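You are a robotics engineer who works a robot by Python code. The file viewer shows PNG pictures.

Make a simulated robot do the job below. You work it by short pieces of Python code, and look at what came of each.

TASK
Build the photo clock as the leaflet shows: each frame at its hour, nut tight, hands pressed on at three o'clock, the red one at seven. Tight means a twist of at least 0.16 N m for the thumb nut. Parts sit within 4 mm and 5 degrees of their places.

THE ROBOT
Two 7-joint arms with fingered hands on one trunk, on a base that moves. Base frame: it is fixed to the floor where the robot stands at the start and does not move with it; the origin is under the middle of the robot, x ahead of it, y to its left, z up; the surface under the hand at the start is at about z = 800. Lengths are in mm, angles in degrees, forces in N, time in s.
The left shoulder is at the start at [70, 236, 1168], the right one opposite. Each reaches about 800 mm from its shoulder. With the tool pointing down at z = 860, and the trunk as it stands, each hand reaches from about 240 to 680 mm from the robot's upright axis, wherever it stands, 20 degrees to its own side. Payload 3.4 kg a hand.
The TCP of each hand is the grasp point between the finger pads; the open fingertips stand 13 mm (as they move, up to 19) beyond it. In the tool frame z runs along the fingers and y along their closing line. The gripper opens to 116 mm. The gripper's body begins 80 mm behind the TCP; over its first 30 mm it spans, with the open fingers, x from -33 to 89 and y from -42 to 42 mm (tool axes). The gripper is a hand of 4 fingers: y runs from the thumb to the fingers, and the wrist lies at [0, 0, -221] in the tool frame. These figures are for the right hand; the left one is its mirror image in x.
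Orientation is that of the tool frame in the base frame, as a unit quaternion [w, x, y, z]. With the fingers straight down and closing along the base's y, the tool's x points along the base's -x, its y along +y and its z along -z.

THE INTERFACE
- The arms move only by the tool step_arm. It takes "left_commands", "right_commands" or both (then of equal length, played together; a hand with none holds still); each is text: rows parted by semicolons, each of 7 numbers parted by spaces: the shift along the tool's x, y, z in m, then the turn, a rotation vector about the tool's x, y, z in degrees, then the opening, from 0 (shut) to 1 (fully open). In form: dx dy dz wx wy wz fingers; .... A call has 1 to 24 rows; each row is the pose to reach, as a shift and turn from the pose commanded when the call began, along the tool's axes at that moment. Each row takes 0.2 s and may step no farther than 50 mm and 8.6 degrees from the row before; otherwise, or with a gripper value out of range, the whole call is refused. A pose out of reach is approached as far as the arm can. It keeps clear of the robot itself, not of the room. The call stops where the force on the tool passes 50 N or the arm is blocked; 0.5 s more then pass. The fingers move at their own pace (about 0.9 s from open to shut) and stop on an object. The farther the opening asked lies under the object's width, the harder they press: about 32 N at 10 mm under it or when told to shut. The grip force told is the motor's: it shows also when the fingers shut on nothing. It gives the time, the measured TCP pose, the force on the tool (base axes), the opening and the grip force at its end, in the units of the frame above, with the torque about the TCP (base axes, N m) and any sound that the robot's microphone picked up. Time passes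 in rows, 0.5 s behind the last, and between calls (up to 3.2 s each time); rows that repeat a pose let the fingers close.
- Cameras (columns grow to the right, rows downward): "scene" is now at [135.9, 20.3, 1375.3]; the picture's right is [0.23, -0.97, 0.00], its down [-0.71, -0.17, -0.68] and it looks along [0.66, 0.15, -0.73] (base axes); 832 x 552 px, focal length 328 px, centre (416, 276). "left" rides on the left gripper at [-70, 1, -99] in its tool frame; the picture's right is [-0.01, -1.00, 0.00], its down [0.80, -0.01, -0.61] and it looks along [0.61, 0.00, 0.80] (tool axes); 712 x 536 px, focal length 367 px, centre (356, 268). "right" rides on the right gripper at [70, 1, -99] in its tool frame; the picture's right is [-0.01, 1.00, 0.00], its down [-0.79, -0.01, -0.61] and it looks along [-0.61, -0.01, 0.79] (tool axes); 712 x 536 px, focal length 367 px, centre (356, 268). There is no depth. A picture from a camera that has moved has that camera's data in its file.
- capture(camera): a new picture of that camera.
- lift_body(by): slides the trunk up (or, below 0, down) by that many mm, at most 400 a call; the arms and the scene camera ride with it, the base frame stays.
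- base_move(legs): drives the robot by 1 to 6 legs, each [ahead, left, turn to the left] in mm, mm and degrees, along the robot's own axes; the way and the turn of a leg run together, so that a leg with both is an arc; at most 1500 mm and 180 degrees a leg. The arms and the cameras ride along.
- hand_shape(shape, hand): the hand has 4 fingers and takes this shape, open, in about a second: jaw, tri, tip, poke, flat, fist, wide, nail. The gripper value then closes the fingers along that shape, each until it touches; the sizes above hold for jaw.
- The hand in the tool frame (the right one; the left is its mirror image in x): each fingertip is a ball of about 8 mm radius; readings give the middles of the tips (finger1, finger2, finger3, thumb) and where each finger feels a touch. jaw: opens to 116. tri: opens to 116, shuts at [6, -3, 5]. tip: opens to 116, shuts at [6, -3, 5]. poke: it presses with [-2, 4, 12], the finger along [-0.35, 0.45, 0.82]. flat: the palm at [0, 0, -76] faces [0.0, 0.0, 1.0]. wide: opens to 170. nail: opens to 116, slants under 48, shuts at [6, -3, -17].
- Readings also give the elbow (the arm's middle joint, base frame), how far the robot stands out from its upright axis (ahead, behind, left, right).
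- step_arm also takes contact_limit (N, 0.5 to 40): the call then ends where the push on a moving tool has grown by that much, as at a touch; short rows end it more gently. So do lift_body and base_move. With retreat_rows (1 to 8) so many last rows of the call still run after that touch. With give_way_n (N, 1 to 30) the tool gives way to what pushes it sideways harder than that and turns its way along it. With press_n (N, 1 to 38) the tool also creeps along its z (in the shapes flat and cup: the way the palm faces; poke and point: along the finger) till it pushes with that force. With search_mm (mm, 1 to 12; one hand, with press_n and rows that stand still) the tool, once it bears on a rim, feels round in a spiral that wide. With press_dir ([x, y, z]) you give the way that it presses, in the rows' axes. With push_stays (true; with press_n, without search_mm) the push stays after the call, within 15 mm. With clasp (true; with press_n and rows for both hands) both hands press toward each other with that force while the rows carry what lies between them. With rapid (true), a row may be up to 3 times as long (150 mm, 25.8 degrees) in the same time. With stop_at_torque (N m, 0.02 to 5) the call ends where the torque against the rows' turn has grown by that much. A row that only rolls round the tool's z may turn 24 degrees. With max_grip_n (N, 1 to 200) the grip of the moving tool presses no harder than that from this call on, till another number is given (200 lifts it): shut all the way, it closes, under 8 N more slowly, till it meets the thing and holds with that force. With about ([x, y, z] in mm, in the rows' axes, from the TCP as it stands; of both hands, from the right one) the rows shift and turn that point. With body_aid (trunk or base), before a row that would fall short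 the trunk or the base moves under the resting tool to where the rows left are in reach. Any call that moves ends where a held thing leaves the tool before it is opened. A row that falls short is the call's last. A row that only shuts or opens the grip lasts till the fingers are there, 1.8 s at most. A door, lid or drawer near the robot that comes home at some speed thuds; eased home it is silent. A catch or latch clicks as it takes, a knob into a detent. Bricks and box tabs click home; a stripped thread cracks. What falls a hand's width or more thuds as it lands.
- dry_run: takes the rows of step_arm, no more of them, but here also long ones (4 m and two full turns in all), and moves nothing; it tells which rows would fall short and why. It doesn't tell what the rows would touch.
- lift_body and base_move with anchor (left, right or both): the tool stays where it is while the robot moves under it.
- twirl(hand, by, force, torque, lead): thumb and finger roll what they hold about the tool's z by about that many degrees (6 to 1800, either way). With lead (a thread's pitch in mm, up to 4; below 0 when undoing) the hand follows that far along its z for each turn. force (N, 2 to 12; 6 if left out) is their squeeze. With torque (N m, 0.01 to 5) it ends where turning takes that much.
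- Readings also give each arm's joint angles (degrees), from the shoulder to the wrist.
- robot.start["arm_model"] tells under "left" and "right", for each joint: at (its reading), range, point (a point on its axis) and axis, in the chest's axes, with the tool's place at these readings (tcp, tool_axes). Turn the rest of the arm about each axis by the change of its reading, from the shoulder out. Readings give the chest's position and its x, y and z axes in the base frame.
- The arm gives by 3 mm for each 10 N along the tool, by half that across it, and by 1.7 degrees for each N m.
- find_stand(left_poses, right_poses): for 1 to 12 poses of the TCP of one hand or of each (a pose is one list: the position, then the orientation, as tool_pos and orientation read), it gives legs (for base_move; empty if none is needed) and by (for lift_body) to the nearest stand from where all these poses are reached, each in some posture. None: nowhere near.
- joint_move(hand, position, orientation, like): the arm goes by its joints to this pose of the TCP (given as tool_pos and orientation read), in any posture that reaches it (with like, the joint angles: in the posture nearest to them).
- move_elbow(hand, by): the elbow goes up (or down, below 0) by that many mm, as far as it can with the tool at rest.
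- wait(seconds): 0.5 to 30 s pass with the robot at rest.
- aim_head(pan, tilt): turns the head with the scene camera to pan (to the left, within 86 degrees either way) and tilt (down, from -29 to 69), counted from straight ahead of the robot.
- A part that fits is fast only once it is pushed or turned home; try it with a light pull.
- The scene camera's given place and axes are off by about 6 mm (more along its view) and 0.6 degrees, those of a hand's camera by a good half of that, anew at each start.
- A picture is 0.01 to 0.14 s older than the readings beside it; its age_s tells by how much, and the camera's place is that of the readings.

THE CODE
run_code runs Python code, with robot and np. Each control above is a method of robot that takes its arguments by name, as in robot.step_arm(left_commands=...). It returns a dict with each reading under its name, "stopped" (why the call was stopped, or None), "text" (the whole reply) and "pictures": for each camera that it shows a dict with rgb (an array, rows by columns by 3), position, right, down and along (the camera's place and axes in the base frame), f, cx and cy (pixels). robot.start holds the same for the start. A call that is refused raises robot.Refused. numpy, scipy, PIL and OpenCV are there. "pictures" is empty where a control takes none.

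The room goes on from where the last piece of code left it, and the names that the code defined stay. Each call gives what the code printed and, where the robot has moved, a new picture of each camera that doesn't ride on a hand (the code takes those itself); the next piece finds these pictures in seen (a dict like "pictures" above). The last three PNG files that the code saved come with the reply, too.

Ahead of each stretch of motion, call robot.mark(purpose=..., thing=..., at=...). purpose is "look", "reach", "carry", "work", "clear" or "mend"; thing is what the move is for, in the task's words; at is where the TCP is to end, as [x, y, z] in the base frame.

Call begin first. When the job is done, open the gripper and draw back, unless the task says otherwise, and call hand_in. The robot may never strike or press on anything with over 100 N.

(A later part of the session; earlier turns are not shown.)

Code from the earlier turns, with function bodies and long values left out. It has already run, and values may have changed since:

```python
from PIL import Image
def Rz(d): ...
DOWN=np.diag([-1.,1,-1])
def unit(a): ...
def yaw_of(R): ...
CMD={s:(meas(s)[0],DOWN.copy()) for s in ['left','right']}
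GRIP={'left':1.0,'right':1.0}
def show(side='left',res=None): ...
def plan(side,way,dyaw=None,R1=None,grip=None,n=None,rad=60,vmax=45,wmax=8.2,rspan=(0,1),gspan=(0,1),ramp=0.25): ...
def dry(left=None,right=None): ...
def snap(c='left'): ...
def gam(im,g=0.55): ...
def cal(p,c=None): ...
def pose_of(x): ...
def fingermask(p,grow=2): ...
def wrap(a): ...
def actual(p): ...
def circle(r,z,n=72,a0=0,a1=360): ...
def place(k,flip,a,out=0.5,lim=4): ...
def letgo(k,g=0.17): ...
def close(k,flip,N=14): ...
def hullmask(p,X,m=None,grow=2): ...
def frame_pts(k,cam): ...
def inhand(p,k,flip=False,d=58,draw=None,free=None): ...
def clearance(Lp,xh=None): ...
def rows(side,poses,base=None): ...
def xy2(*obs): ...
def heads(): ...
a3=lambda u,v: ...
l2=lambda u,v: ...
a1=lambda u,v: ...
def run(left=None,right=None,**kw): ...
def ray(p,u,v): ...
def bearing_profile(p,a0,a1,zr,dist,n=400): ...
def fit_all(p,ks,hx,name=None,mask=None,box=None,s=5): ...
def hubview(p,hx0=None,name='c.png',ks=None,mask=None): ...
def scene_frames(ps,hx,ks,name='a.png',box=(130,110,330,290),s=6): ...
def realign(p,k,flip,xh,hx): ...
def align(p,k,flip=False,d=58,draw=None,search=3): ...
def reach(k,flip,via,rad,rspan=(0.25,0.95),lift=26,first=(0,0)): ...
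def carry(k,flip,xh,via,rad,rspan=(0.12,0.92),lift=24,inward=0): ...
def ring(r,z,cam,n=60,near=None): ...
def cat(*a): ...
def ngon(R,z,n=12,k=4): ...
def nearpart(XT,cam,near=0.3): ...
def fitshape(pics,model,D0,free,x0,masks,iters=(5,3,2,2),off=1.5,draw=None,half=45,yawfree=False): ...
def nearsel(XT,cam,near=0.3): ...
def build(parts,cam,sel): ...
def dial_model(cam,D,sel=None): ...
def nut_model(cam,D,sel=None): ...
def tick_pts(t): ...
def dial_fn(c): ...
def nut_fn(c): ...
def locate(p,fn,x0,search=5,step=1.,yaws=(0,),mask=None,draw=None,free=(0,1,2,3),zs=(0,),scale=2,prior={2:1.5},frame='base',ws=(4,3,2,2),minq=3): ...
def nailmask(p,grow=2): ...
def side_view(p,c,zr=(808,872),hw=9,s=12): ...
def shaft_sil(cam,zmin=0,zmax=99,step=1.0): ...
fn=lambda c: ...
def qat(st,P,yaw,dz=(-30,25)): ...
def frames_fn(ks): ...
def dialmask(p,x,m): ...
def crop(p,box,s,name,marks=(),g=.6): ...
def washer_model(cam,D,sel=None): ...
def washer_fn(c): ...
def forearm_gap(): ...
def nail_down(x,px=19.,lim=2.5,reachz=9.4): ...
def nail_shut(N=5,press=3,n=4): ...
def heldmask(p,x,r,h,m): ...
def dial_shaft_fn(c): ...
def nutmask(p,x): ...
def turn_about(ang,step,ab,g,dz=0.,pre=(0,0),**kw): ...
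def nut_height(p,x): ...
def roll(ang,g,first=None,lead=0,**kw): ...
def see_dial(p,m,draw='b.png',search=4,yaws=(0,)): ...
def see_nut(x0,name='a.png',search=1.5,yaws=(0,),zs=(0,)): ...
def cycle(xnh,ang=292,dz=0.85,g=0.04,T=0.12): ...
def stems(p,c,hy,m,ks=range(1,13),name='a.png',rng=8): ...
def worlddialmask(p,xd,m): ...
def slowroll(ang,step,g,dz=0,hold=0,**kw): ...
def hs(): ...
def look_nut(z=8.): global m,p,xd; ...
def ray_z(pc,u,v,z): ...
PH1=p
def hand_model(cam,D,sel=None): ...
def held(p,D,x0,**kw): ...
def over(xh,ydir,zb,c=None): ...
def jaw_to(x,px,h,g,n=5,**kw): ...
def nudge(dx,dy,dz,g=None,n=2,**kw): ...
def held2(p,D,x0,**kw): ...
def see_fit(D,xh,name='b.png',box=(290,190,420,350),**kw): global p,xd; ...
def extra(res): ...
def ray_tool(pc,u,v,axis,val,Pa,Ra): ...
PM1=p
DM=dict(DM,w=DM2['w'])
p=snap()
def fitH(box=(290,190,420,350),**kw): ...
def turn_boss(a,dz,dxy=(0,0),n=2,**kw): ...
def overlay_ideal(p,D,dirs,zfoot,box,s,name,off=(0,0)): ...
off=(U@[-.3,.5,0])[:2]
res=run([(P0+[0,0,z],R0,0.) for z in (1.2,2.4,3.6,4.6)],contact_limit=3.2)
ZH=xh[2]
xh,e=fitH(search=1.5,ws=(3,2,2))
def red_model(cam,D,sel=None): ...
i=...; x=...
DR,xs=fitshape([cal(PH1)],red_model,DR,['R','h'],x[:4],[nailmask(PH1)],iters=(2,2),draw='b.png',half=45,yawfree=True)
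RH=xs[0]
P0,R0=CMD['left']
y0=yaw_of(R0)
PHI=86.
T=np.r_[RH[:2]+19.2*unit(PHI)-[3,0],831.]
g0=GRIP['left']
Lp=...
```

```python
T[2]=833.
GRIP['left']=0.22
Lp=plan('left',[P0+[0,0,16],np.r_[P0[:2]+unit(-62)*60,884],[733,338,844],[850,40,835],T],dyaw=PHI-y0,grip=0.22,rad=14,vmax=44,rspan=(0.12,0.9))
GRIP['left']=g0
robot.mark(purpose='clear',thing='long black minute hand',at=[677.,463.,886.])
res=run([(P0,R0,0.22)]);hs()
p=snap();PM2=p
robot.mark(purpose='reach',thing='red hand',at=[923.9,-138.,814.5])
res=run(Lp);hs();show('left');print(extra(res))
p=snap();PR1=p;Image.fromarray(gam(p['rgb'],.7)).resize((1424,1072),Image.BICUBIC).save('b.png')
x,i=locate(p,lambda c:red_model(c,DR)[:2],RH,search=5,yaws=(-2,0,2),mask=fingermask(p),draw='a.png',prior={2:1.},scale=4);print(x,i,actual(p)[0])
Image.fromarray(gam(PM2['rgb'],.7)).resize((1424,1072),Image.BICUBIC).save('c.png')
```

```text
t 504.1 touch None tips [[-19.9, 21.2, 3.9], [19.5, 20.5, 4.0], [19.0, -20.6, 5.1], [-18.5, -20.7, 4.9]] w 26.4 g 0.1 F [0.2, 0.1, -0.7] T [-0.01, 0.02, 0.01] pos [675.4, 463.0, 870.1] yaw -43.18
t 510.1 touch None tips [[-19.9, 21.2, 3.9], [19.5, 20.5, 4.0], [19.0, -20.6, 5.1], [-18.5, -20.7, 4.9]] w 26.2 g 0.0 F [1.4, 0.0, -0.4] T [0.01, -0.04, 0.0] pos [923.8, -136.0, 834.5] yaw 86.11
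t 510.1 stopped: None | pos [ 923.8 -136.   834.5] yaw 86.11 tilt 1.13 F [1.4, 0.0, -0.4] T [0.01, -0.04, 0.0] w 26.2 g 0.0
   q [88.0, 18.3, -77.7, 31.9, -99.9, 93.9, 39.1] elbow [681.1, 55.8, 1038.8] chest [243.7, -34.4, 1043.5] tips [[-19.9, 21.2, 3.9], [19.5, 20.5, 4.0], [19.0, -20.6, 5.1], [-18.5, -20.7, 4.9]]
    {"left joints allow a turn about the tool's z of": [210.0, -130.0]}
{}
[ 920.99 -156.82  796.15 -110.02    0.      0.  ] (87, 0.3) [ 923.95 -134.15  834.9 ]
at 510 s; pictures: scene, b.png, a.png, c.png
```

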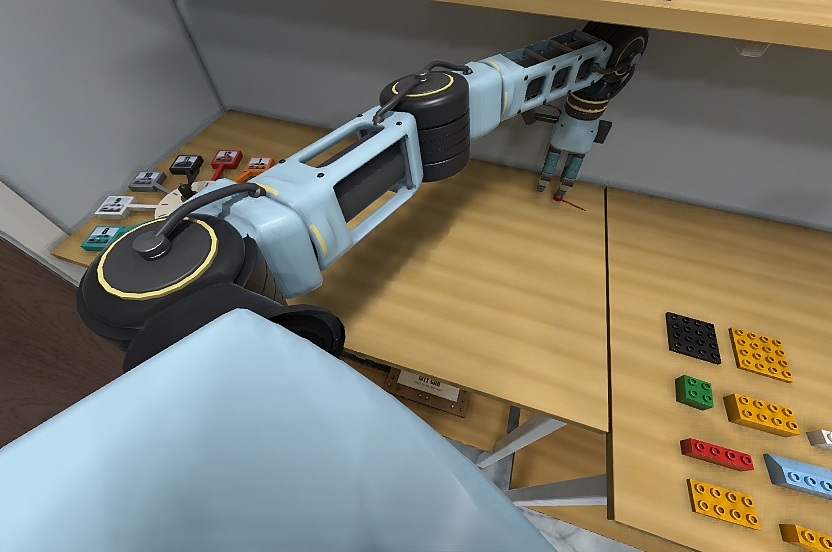

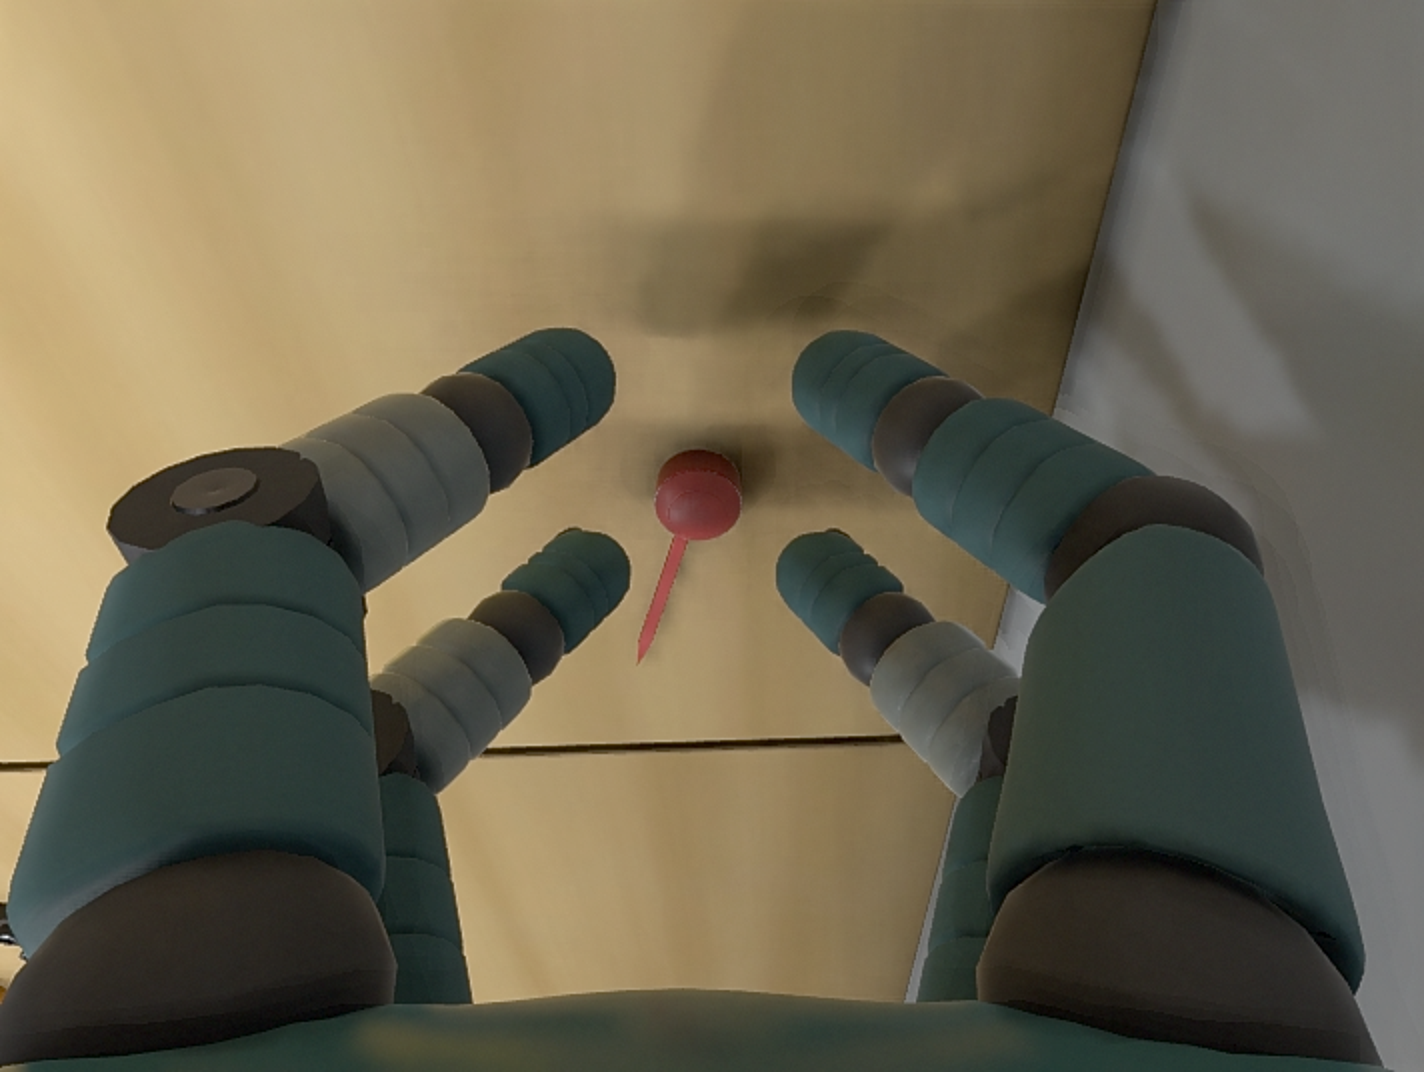

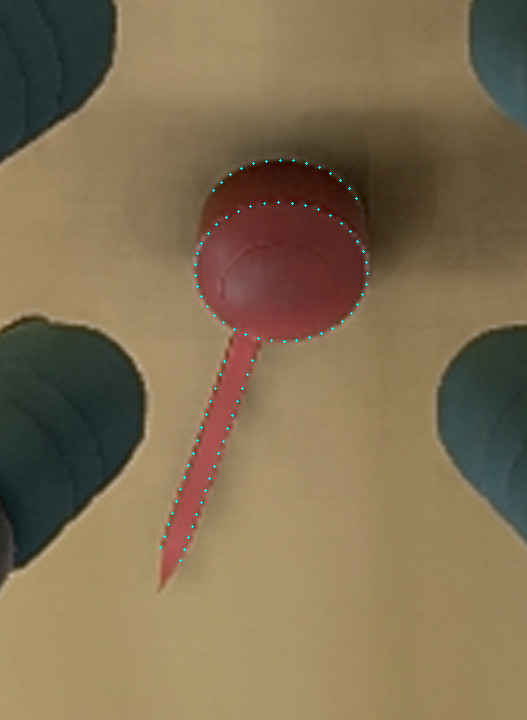

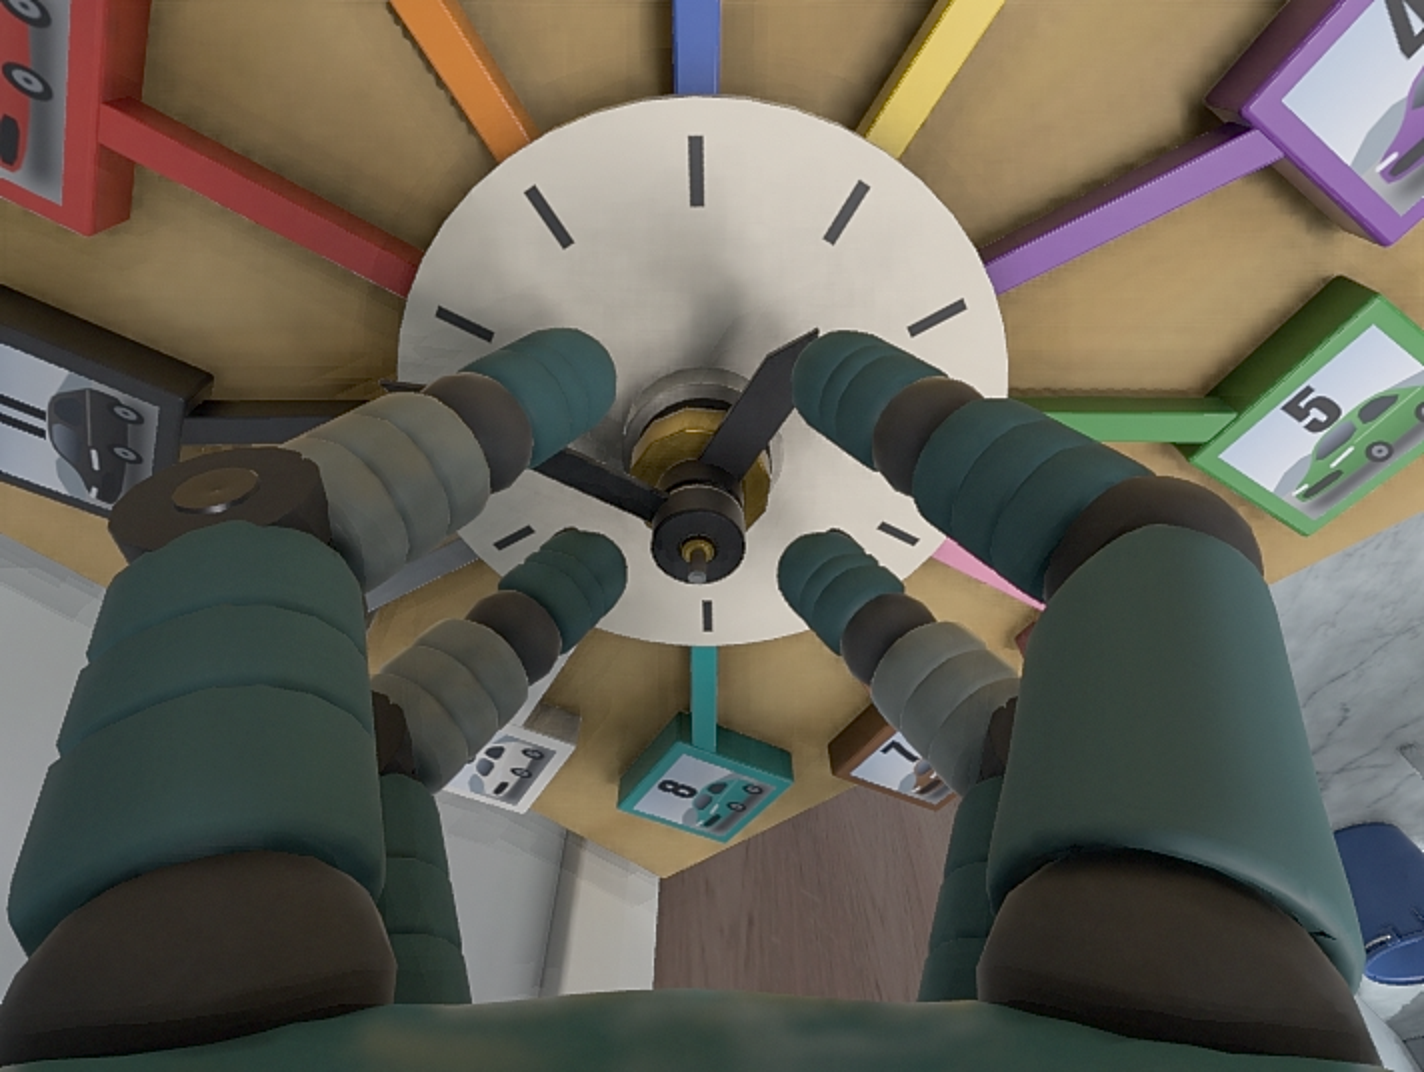

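```python
DR=dict(DR,R=8.72,h=8.03,w=1.45)
x,i=locate(p,lambda c:red_model(c,DR)[:2],[921,-155,800,-110],search=3,yaws=(-2,0,2),mask=fingermask(p),draw='a.png',prior={2:2.},scale=4);print(x,i,actual(p)[0]);RH=x[:4]
def held(p,D,x0,**kw):
    a=dict(search=2,step=.5,yaws=(-3,0,3),zs=(-1,0,1),mask=nailmask(p),frame='tool',prior={2:1.5},draw='a.png',scale=3);a.update(kw);md=hand_model if D['hole'] else red_model
    return locate(p,lambda c:md(c,D)[:2],x0,**a)
res=jaw_to(RH,19.2,16.5,0.22,n=5,contact_limit=3);hs()
p=snap();xh=held2(p,DR,np.r_[-19.2,0,-16.5,164,0,0],search=3,zs=(-3,-2,-1,0,1,2),free=(0,1,2,3),prior={2:3})
crop(p,(290,220,420,380),7,'b.png');show('left')
```

```text
[ 921.27 -154.04  800.06 -109.9     0.      0.  ] (88, 0.25) [ 923.95 -134.15  834.9 ]
t 511.8 touch None tips [[-19.9, 21.2, 3.9], [19.5, 20.5, 4.0], [19.0, -20.6, 5.1], [-18.5, -20.7, 4.9]] w 26.2 g 0.0 F [-0.3, 0.9, -0.2] T [0.0, -0.05, -0.02] pos [921.3, -138.1, 817.9] yaw 86.19
held [-19.04  -0.77 -17.31 163.71   0.     0.  ] (85, 0.25) top [-19.04  -0.77  -9.28]
t 511.8 stopped: None | pos [ 921.3 -138.1  817.9] yaw 86.19 tilt 1.18 F [-0.3, 0.9, -0.2] T [0.0, -0.05, -0.02] w 26.2 g 0.0
   q [86.1, 18.9, -78.0, 33.4, -100.0, 92.2, 40.0] elbow [681.5, 57.5, 1028.1] chest [243.8, -34.3, 1043.5] tips [[-19.9, 21.2, 3.9], [19.5, 20.5, 4.0], [19.0, -20.6, 5.1], [-18.5, -20.7, 4.9]]
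    {"left joints allow a turn about the tool's z of": [210.0, -130.0]}
at 512 s; pictures: scene, a.png, b.png
```

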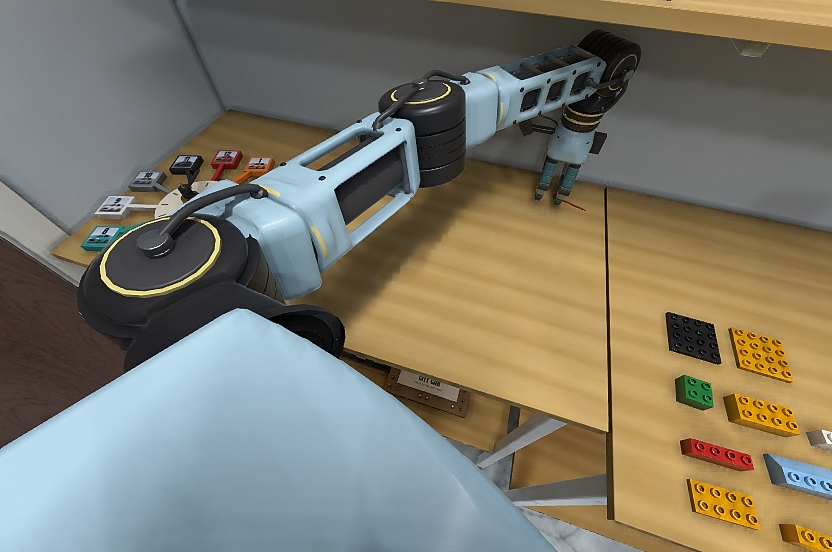

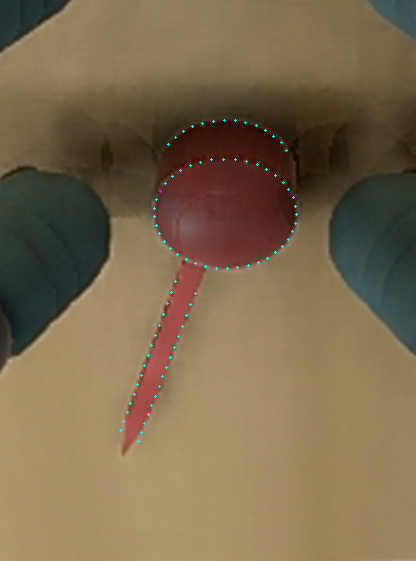

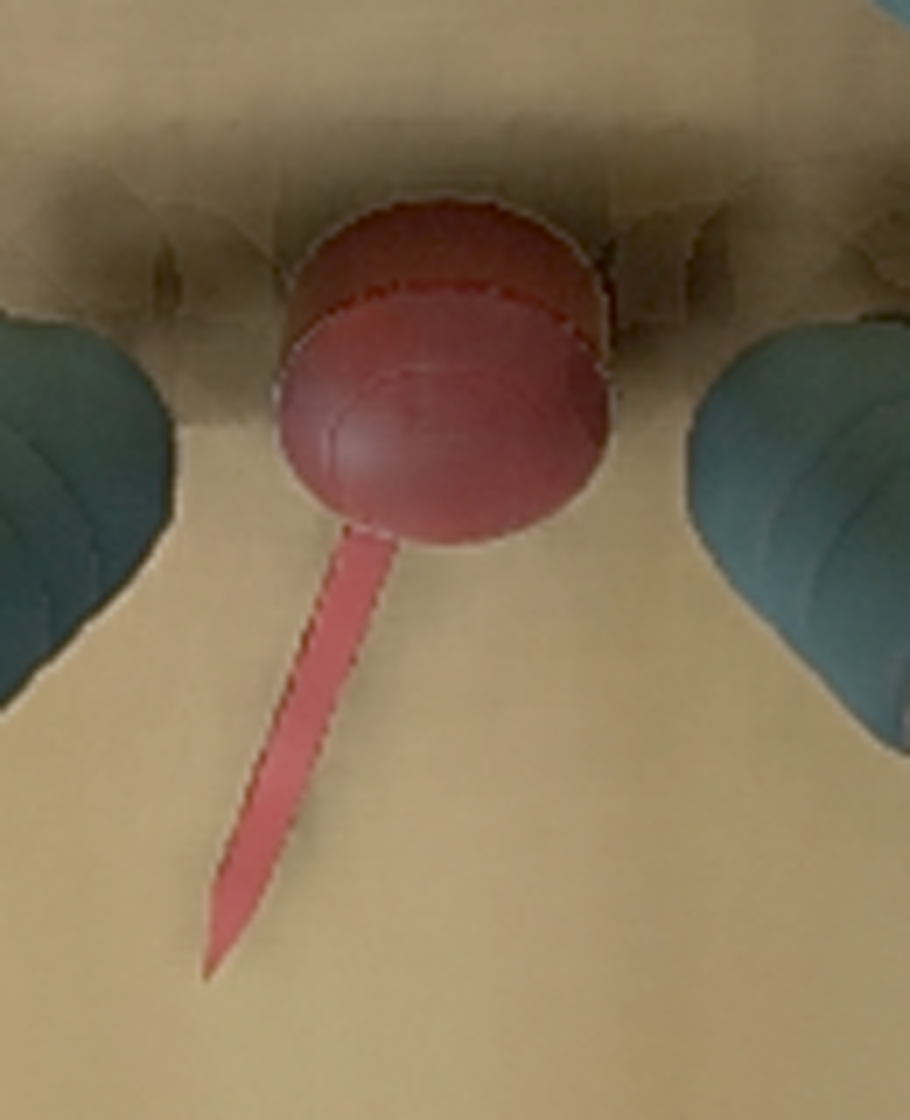

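```python
DR=dict(DR,L1=49.)
res=nudge(xh[0]+19.2,xh[1],-3.2,n=2,contact_limit=2.5);hs()
p=snap();xh=held2(p,DR,np.r_[-19.2,0,-14.5,163.7,0,0],search=2,zs=(-2,-1,0,1,2),free=(0,1,2,3),prior={2:3})
crop(p,(290,220,420,380),7,'b.png');PR2=p
```

```text
t 512.7 touch None tips [[-19.9, 21.2, 3.9], [19.5, 20.5, 4.0], [19.0, -20.6, 5.1], [-18.5, -20.7, 4.9]] w 26.2 g 0.0 F [0.2, 0.0, 0.6] T [0.0, 0.03, 0.0] pos [920.7, -137.8, 814.9] yaw 86.19
held [-18.45  -0.99 -14.9  163.8    0.     0.  ] (86, 0.29) top [-18.45  -0.99  -6.87]
at 513 s; pictures: scene, a.png, b.png
```

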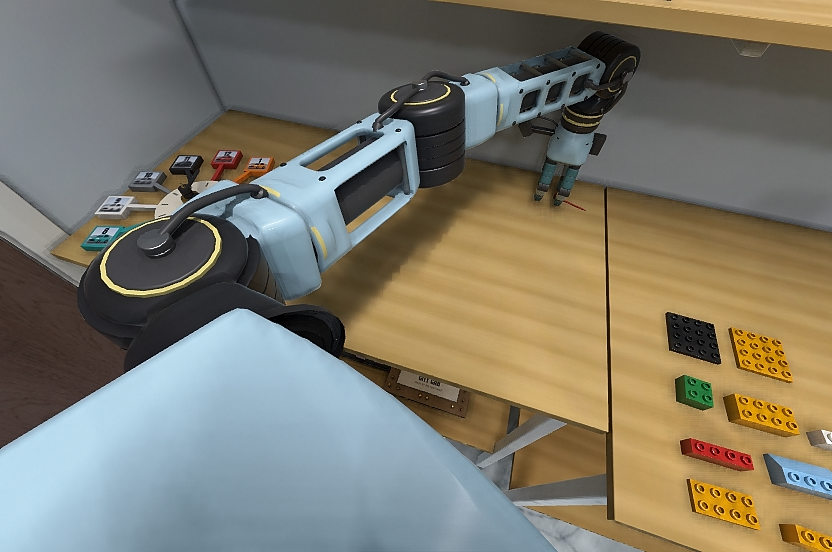

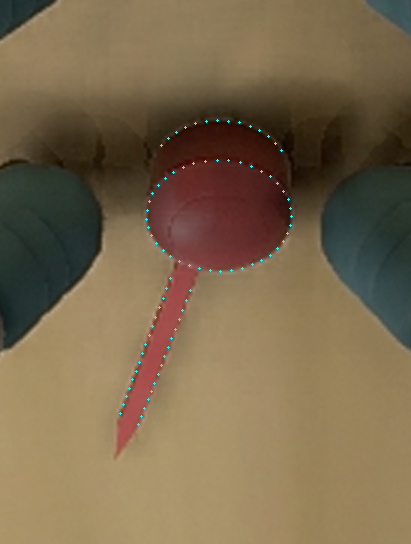

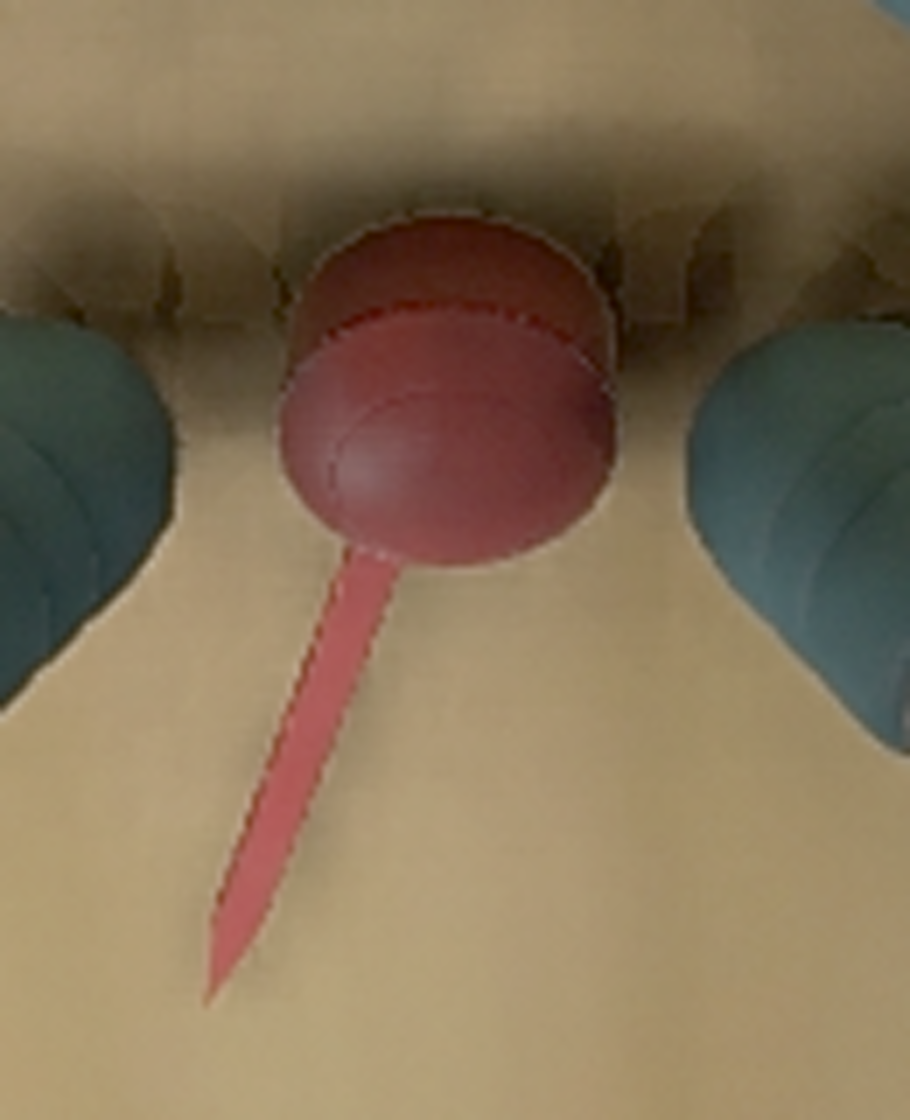

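```python
res=nudge(.8,-.9,-.8,g=0.16,n=2,max_grip_n=1.6);hs()
p=snap();xh=held2(p,DR,np.r_[-19.2,0,-14.3,163.7,0,0],search=2,zs=(-1,0,1),free=(0,1,2,3),prior={2:.7})
if abs(xh[0]+19.2)<.9:
    P0,R0=CMD['left'];res=run([(P0,R0,0.0)],max_grip_n=1.6);hs();print(extra(res))
    p=snap();xh=held2(p,DR,xh,search=2,zs=(0,),free=(0,1,2,3),prior={2:.3})
crop(p,(290,220,420,380),7,'b.png');PR3=p
```

```text
t 514.0 touch [None, None, None, [-23.3, -20.1, 13.7]] tips [[-19.0, 17.5, 3.9], [18.6, 17.4, 4.4], [19.3, -16.9, 5.0], [-18.0, -19.6, 3.6]] w 22.4 g 1.9 F [1.1, -0.4, 2.6] T [0.05, -0.08, -0.05] pos [923.0, -136.9, 813.9] yaw 85.95
held [-20.08   0.53 -14.66 163.75   0.     0.  ] (77, 0.3) top [-20.08   0.53  -6.63]
t 519.1 touch [None, [19.2, 8.4, 5.3], [18.3, -8.3, 5.8], [-23.0, -17.7, 13.2]] tips [[-18.7, 15.2, 3.6], [19.2, 15.7, 3.8], [19.4, -15.9, 4.1], [-18.1, -17.0, 3.7]] w 18.5 g 1.1 F [1.3, -0.3, 3.2] T [0.05, -0.08, -0.03] pos [923.1, -136.5, 813.9] yaw 85.95
{'left_mean force': [1.15, -0.3, 3.39], 'right_mean force': [0.01, 0.02, 0.02]}
held [-20.34  -0.07 -14.65 163.3    0.     0.  ] (72, 0.33) top [-20.34  -0.07  -6.62]
at 519 s; pictures: scene, a.png, b.png
```

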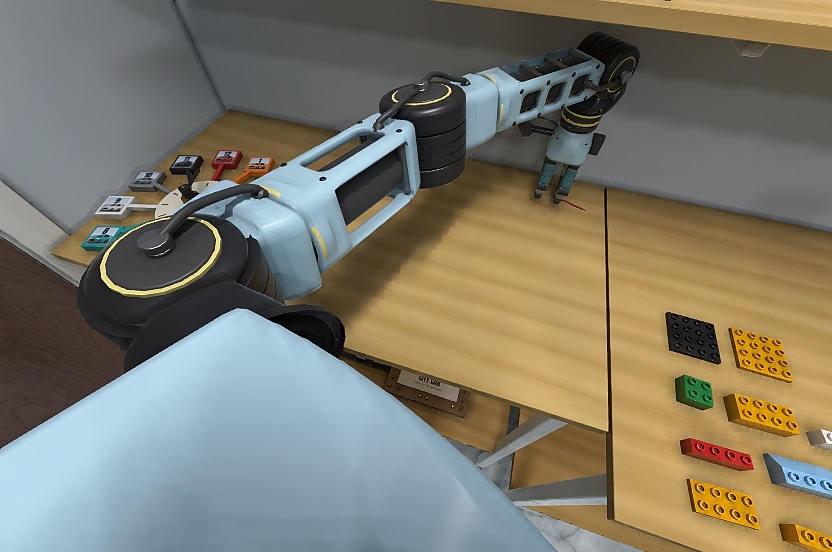

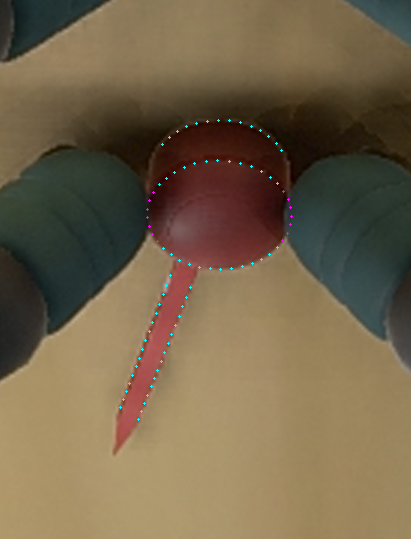

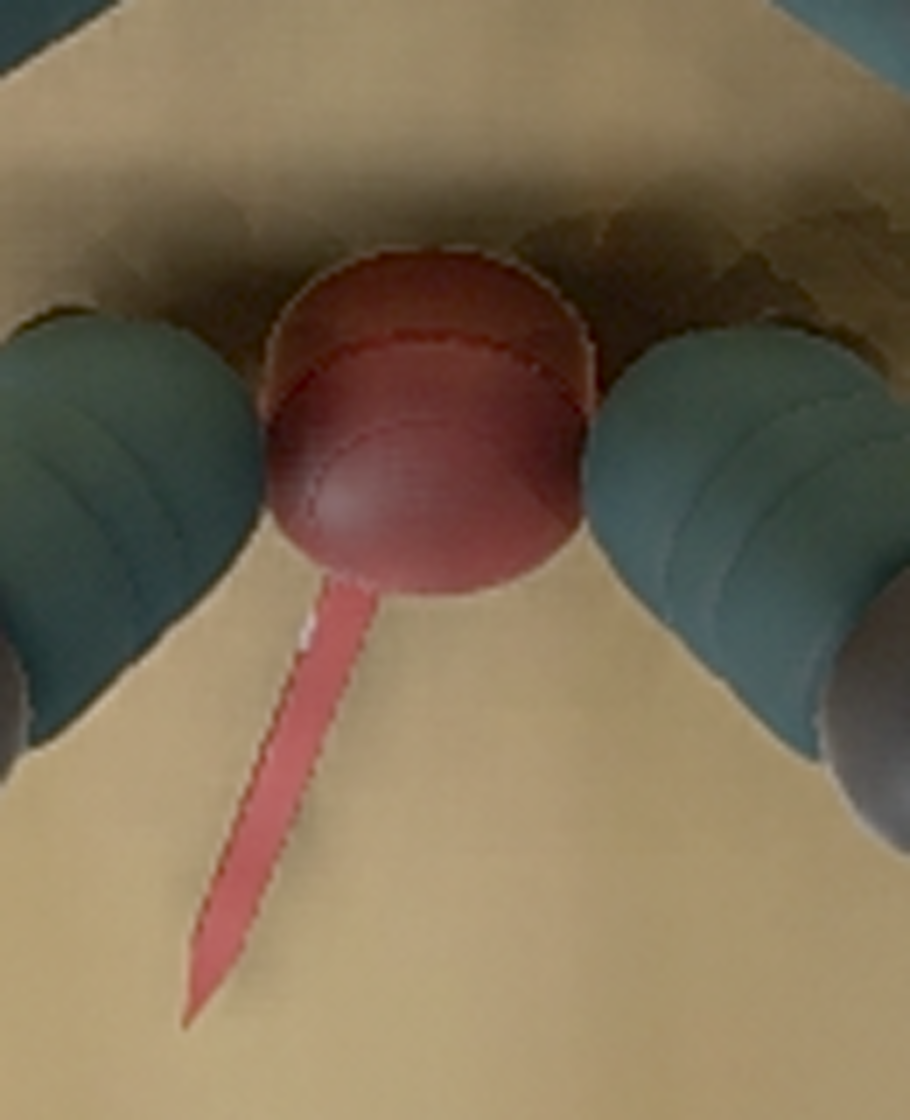

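```python
P0,R0=CMD['left'];res=run([(P0+[0,0,1.3],R0,0.0)]*3,max_grip_n=1.6);hs();print(extra(res))
p=snap();xh=held2(p,DR,np.r_[-19.5,0,-14.,163.3,0,0],search=2,zs=(0,),prior={2:.3,4:4,5:3})
crop(p,(290,220,420,380),7,'b.png')
```

```text
t 522.0 touch [None, [18.7, 7.8, 6.2], [19.0, -9.9, 7.6], None] tips [[-18.5, 14.2, 4.2], [18.7, 15.8, 5.2], [19.5, -15.0, 4.9], [-18.4, -15.1, 5.0]] w 15.9 g 2.1 F [-0.5, 0.6, 0.1] T [0.01, 0.01, 0.01] pos [921.6, -135.6, 816.0] yaw 86.19
{'left_mean force': [0.01, 0.09, 0.85], 'right_mean force': [0.12, 0.15, 0.19]}
held [-19.27  -0.16 -14.03 163.61   0.36  -0.82] (67, 0.34) top [-19.35  -0.26  -6.  ]
at 522 s; pictures: scene, a.png, b.png
```

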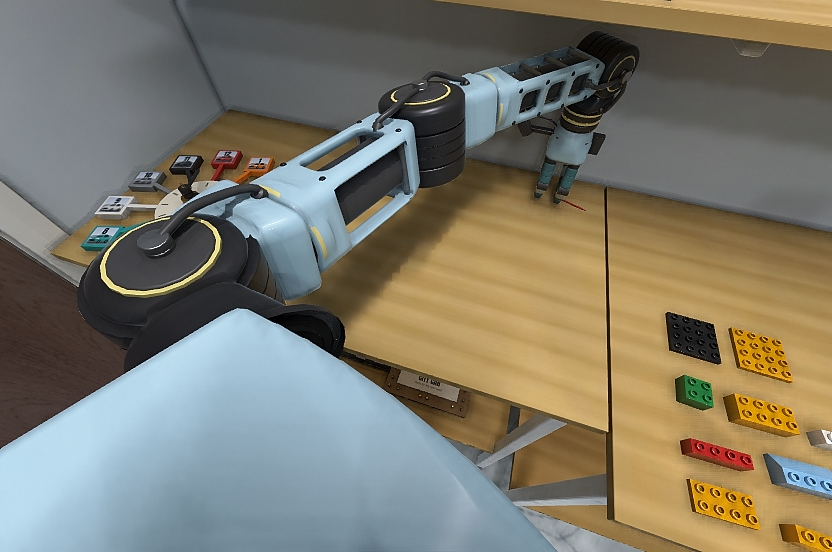

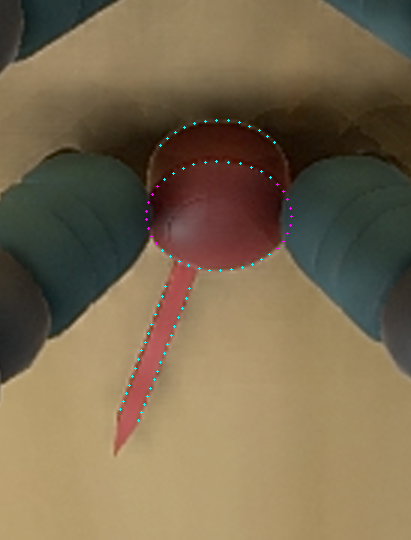

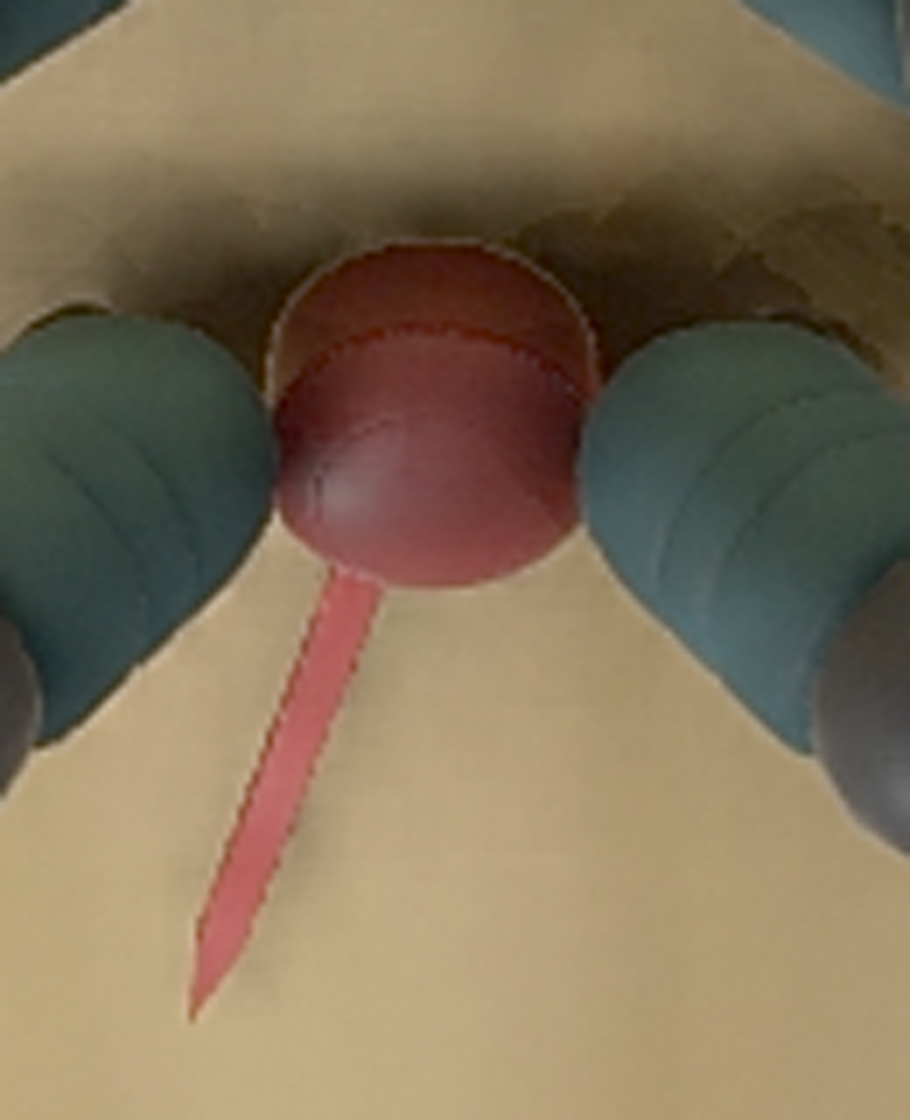

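```python
robot.mark(purpose='carry',thing='red hand',at=[682.,479.,873.])
P0,R0=CMD['left'];DC=DR
res=run([(P0+v,R0,0.0) for v in ([0,0,2.5],[-1,3,7],[-5,12,10],[-9,21,11])]);hs();print(extra(res))
p=snap();xh=held2(p,DR,np.r_[xh[:2],-14.5,xh[3:]],search=2,zs=(0,),prior={2:.3,4:4,5:3})
crop(p,(290,220,420,380),7,'b.png')
```

```text
t 523.5 touch [None, [18.9, 9.0, 6.6], [18.7, -9.9, 6.6], None] tips [[-18.5, 14.2, 4.2], [19.5, 14.9, 4.0], [18.7, -15.6, 3.8], [-18.4, -15.1, 5.0]] w 16.3 g 1.5 F [-1.0, 0.0, 0.1] T [0.01, 0.01, 0.0] pos [912.8, -117.2, 825.2] yaw 86.19
{}
held [-19.67   0.4  -14.51 163.64  -0.6   -7.43] (70, 0.17) top [-19.88  -0.62  -6.55]
at 524 s; pictures: scene, a.png, b.png
```

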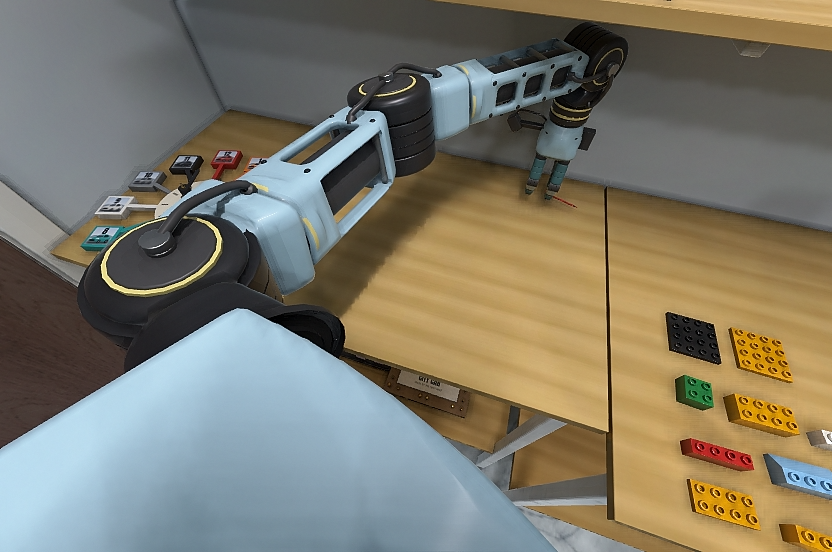

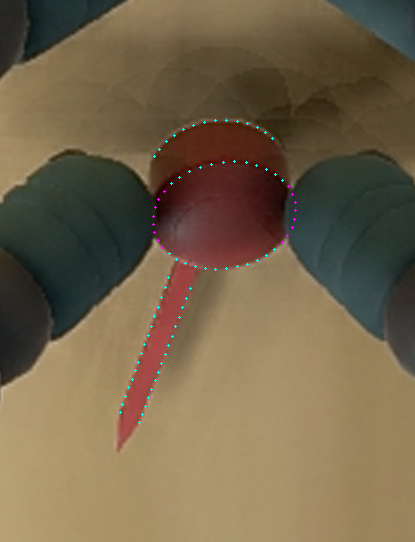

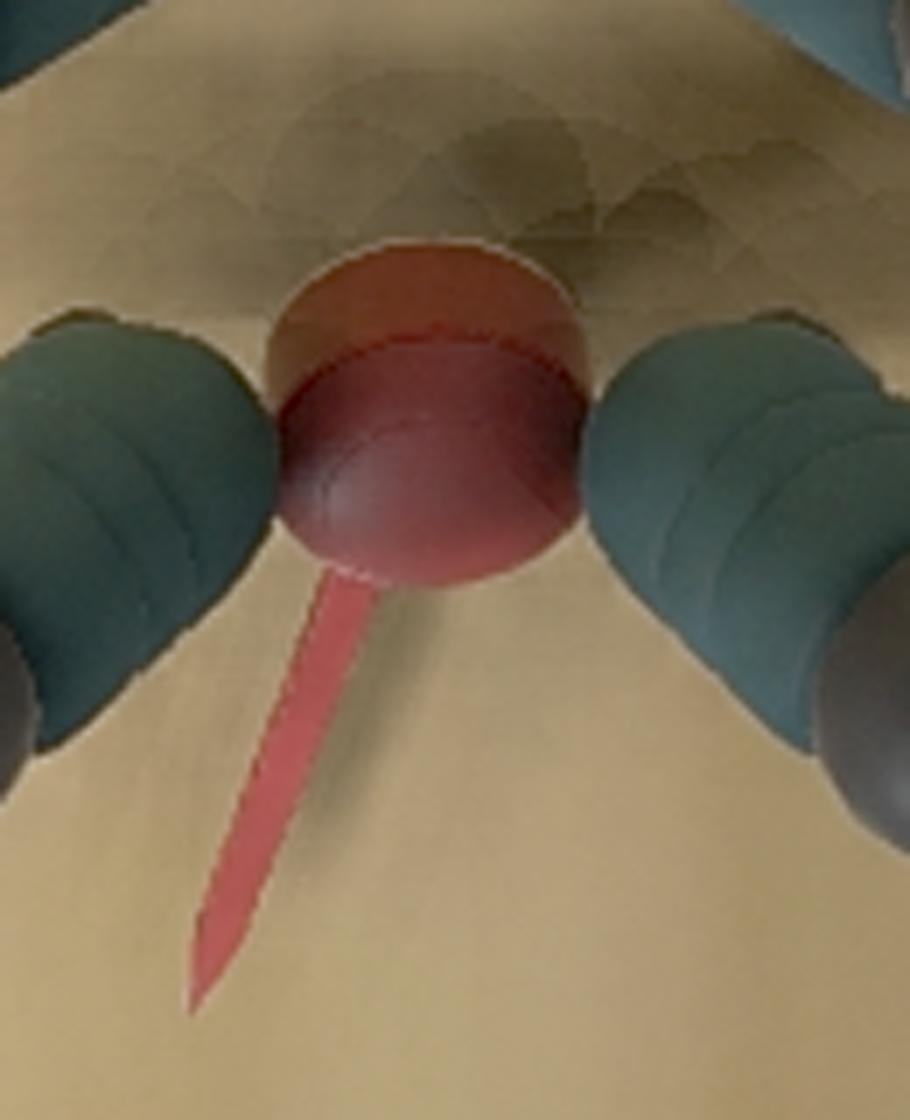

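```python
P0,R0=CMD['left'];T,y1=over(xh,167.7,874.);print(T,y1)
La=plan('left',[[845,60,828],[768,255,838]],dyaw=-58,vmax=36,ramp=0.3)
print(len(La),clearance(La));print(dry(left=La))
res=run(La);hs();print(extra(res))
p=snap();xh=held2(p,DR,np.r_[xh[:2],-14.6,xh[3:]],search=2,zs=(0,),prior={2:.3,4:4,5:6})
crop(p,(290,220,420,380),7,'b.png');show('left')
```

```text
[682.35 479.19 888.51] 4.057919074660049
14 ('shaft 185 shelf 15 ymax 332', np.float64(15.17428931384697))
every row is in reach
left fingertips at the last pose, as now bent (base frame): [[778.0, 277.0, 834.0], [744.0, 260.0, 835.0], [759.0, 233.0, 835.0], [791.0, 251.0, 834.0]]
t 529.6 touch [None, [19.0, 9.0, 6.2], [19.6, -9.4, 8.2], None] tips [[-18.5, 14.2, 4.2], [19.5, 14.9, 4.0], [19.3, -14.4, 3.5], [-18.4, -15.1, 5.0]] w 16.3 g 1.7 F [0.4, -1.0, 0.3] T [0.03, 0.0, 0.0] pos [769.3, 255.3, 839.1] yaw 28.24
{}
held [-19.09   0.32 -14.58 164.13   1.8   -6.47] (69, 0.18) top [-19.58  -0.48  -6.61]
t 529.6 stopped: None | pos [769.3 255.3 839.1] yaw 28.24 tilt 0.92 F [0.4, -1.0, 0.3] T [0.03, 0.0, 0.0] w 16.3 g 1.7
   q [77.1, 109.4, -76.6, 112.0, -84.7, 89.6, -28.8] elbow [498.4, 401.2, 1062.9] chest [241.9, -33.0, 1039.4] tips [[-18.5, 14.2, 4.2], [19.5, 14.9, 4.0], [19.3, -14.4, 3.5], [-18.4, -15.1, 5.0]]
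    {'left_touch': [None, [19.0, 9.0, 6.2], [19.6, -9.4, 8.2], None], "left joints allow a turn about the tool's z of": [140.0, -200.0]}
at 530 s; pictures: scene, a.png, b.png
```

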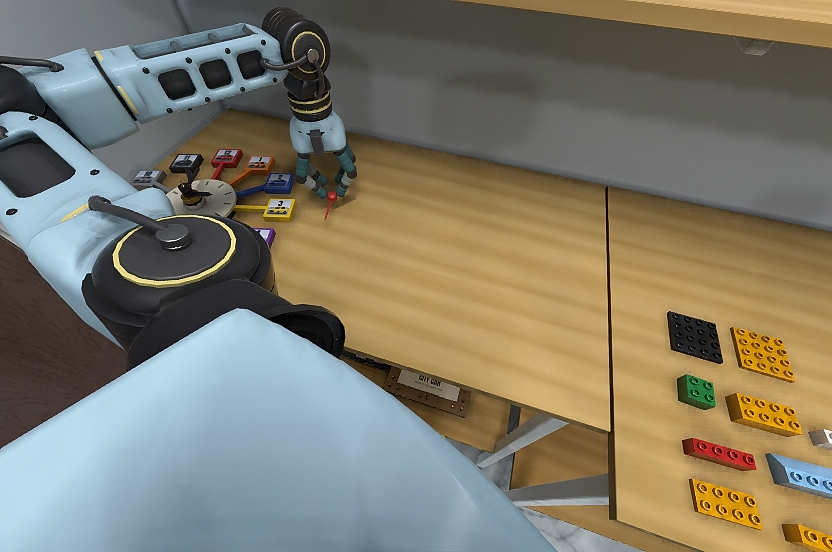

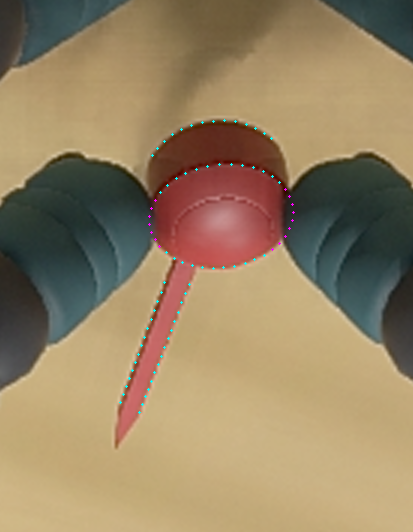

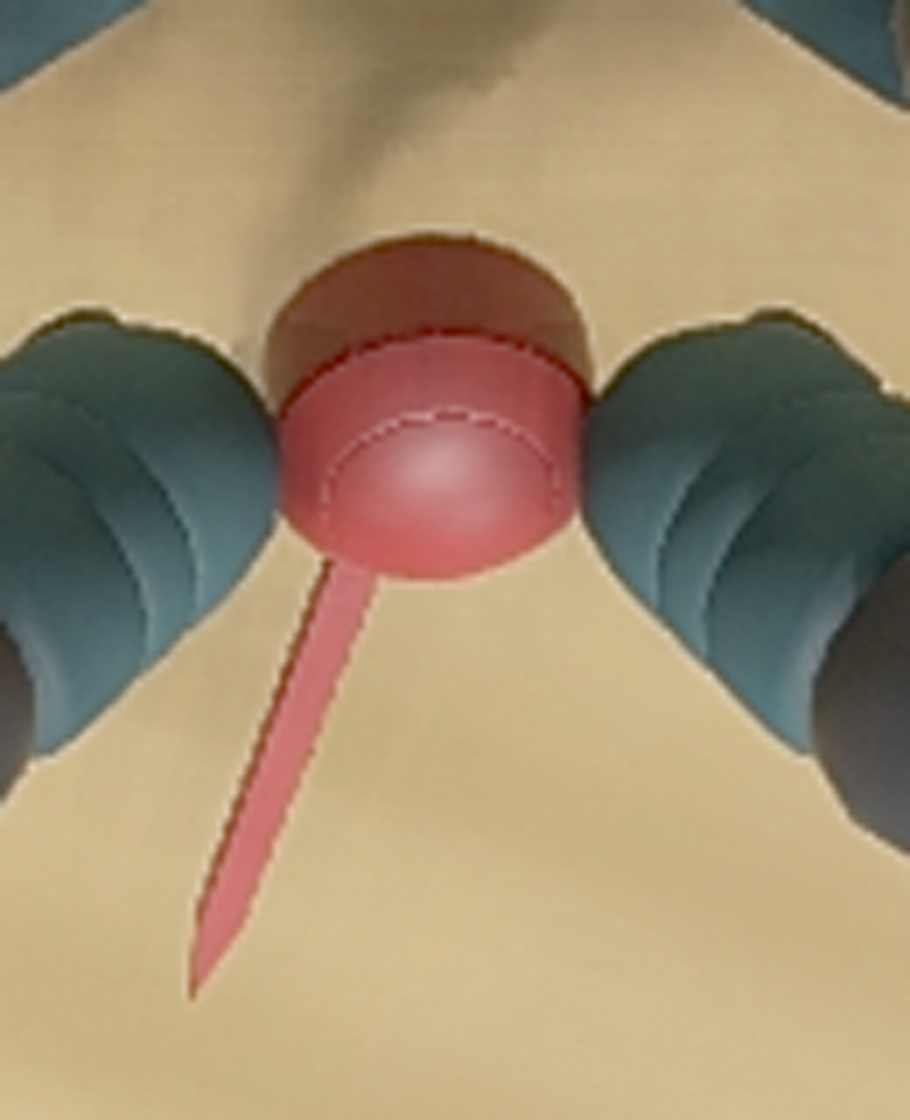

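```python
def level_pose(xh,ydir,foot,pb=1.0):
    t,Rp=pose_of(np.r_[xh[:4],xh[4]-pb,xh[5]]);U=Rz(ydir)@Rp.T;return np.array(foot)-U@xh[:3],U@DOWN
print(DOWN)
T,R1=level_pose(xh,167.7,[662.8,478.0,880.]);print(T,yaw_of(R1),np.degrees(np.arccos(-R1[2,2])))
P0,R0=CMD['left']
Lp=plan('left',[[750,290,842],[733,330,850],[710,395,900],T+[0,0,2],T],dyaw=wrap(yaw_of(R1)-yaw_of(R0)),R1=R1,rad=30,vmax=32,rspan=(0.0,0.85),ramp=0.3)
print(len(Lp),clearance(Lp));print(dry(left=Lp+[(T-[0,0,24],R1,0)]))
print(np.array([np.r_[a[0],yaw_of(a[1])] for a in Lp]).round(1))
```

```text
[[-1.  0.  0.]
 [ 0.  1.  0.]
 [ 0.  0. -1.]]
[682.4  480.41 893.68] 3.485611939010763 6.515197936009801
10 ('shaft 14 shelf 11 ymax 543', np.float64(10.758530438468767))
every row is in reach
left fingertips at the last pose, as now bent (base frame): [[700.0, 496.0, 863.0], [662.0, 494.0, 864.0], [664.0, 464.0, 868.0], [701.0, 467.0, 866.0]]
[[763.1 264.5 839.1  25.9]
 [752.8 285.3 841.8  22.8]
 [740.3 312.8 846.6  19.6]
 [729.5 340.1 858.7  16.5]
 [720.7 364.9 876.8  13.4]
 [711.7 390.6 893.1  10.3]
 [701.9 420.2 898.6   7.1]
 [692.5 449.2 897.3   4.2]
 [685.4 471.2 895.8   3.5]
 [682.4 480.4 893.7   3.5]]
at 532 s; pictures: scene
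```

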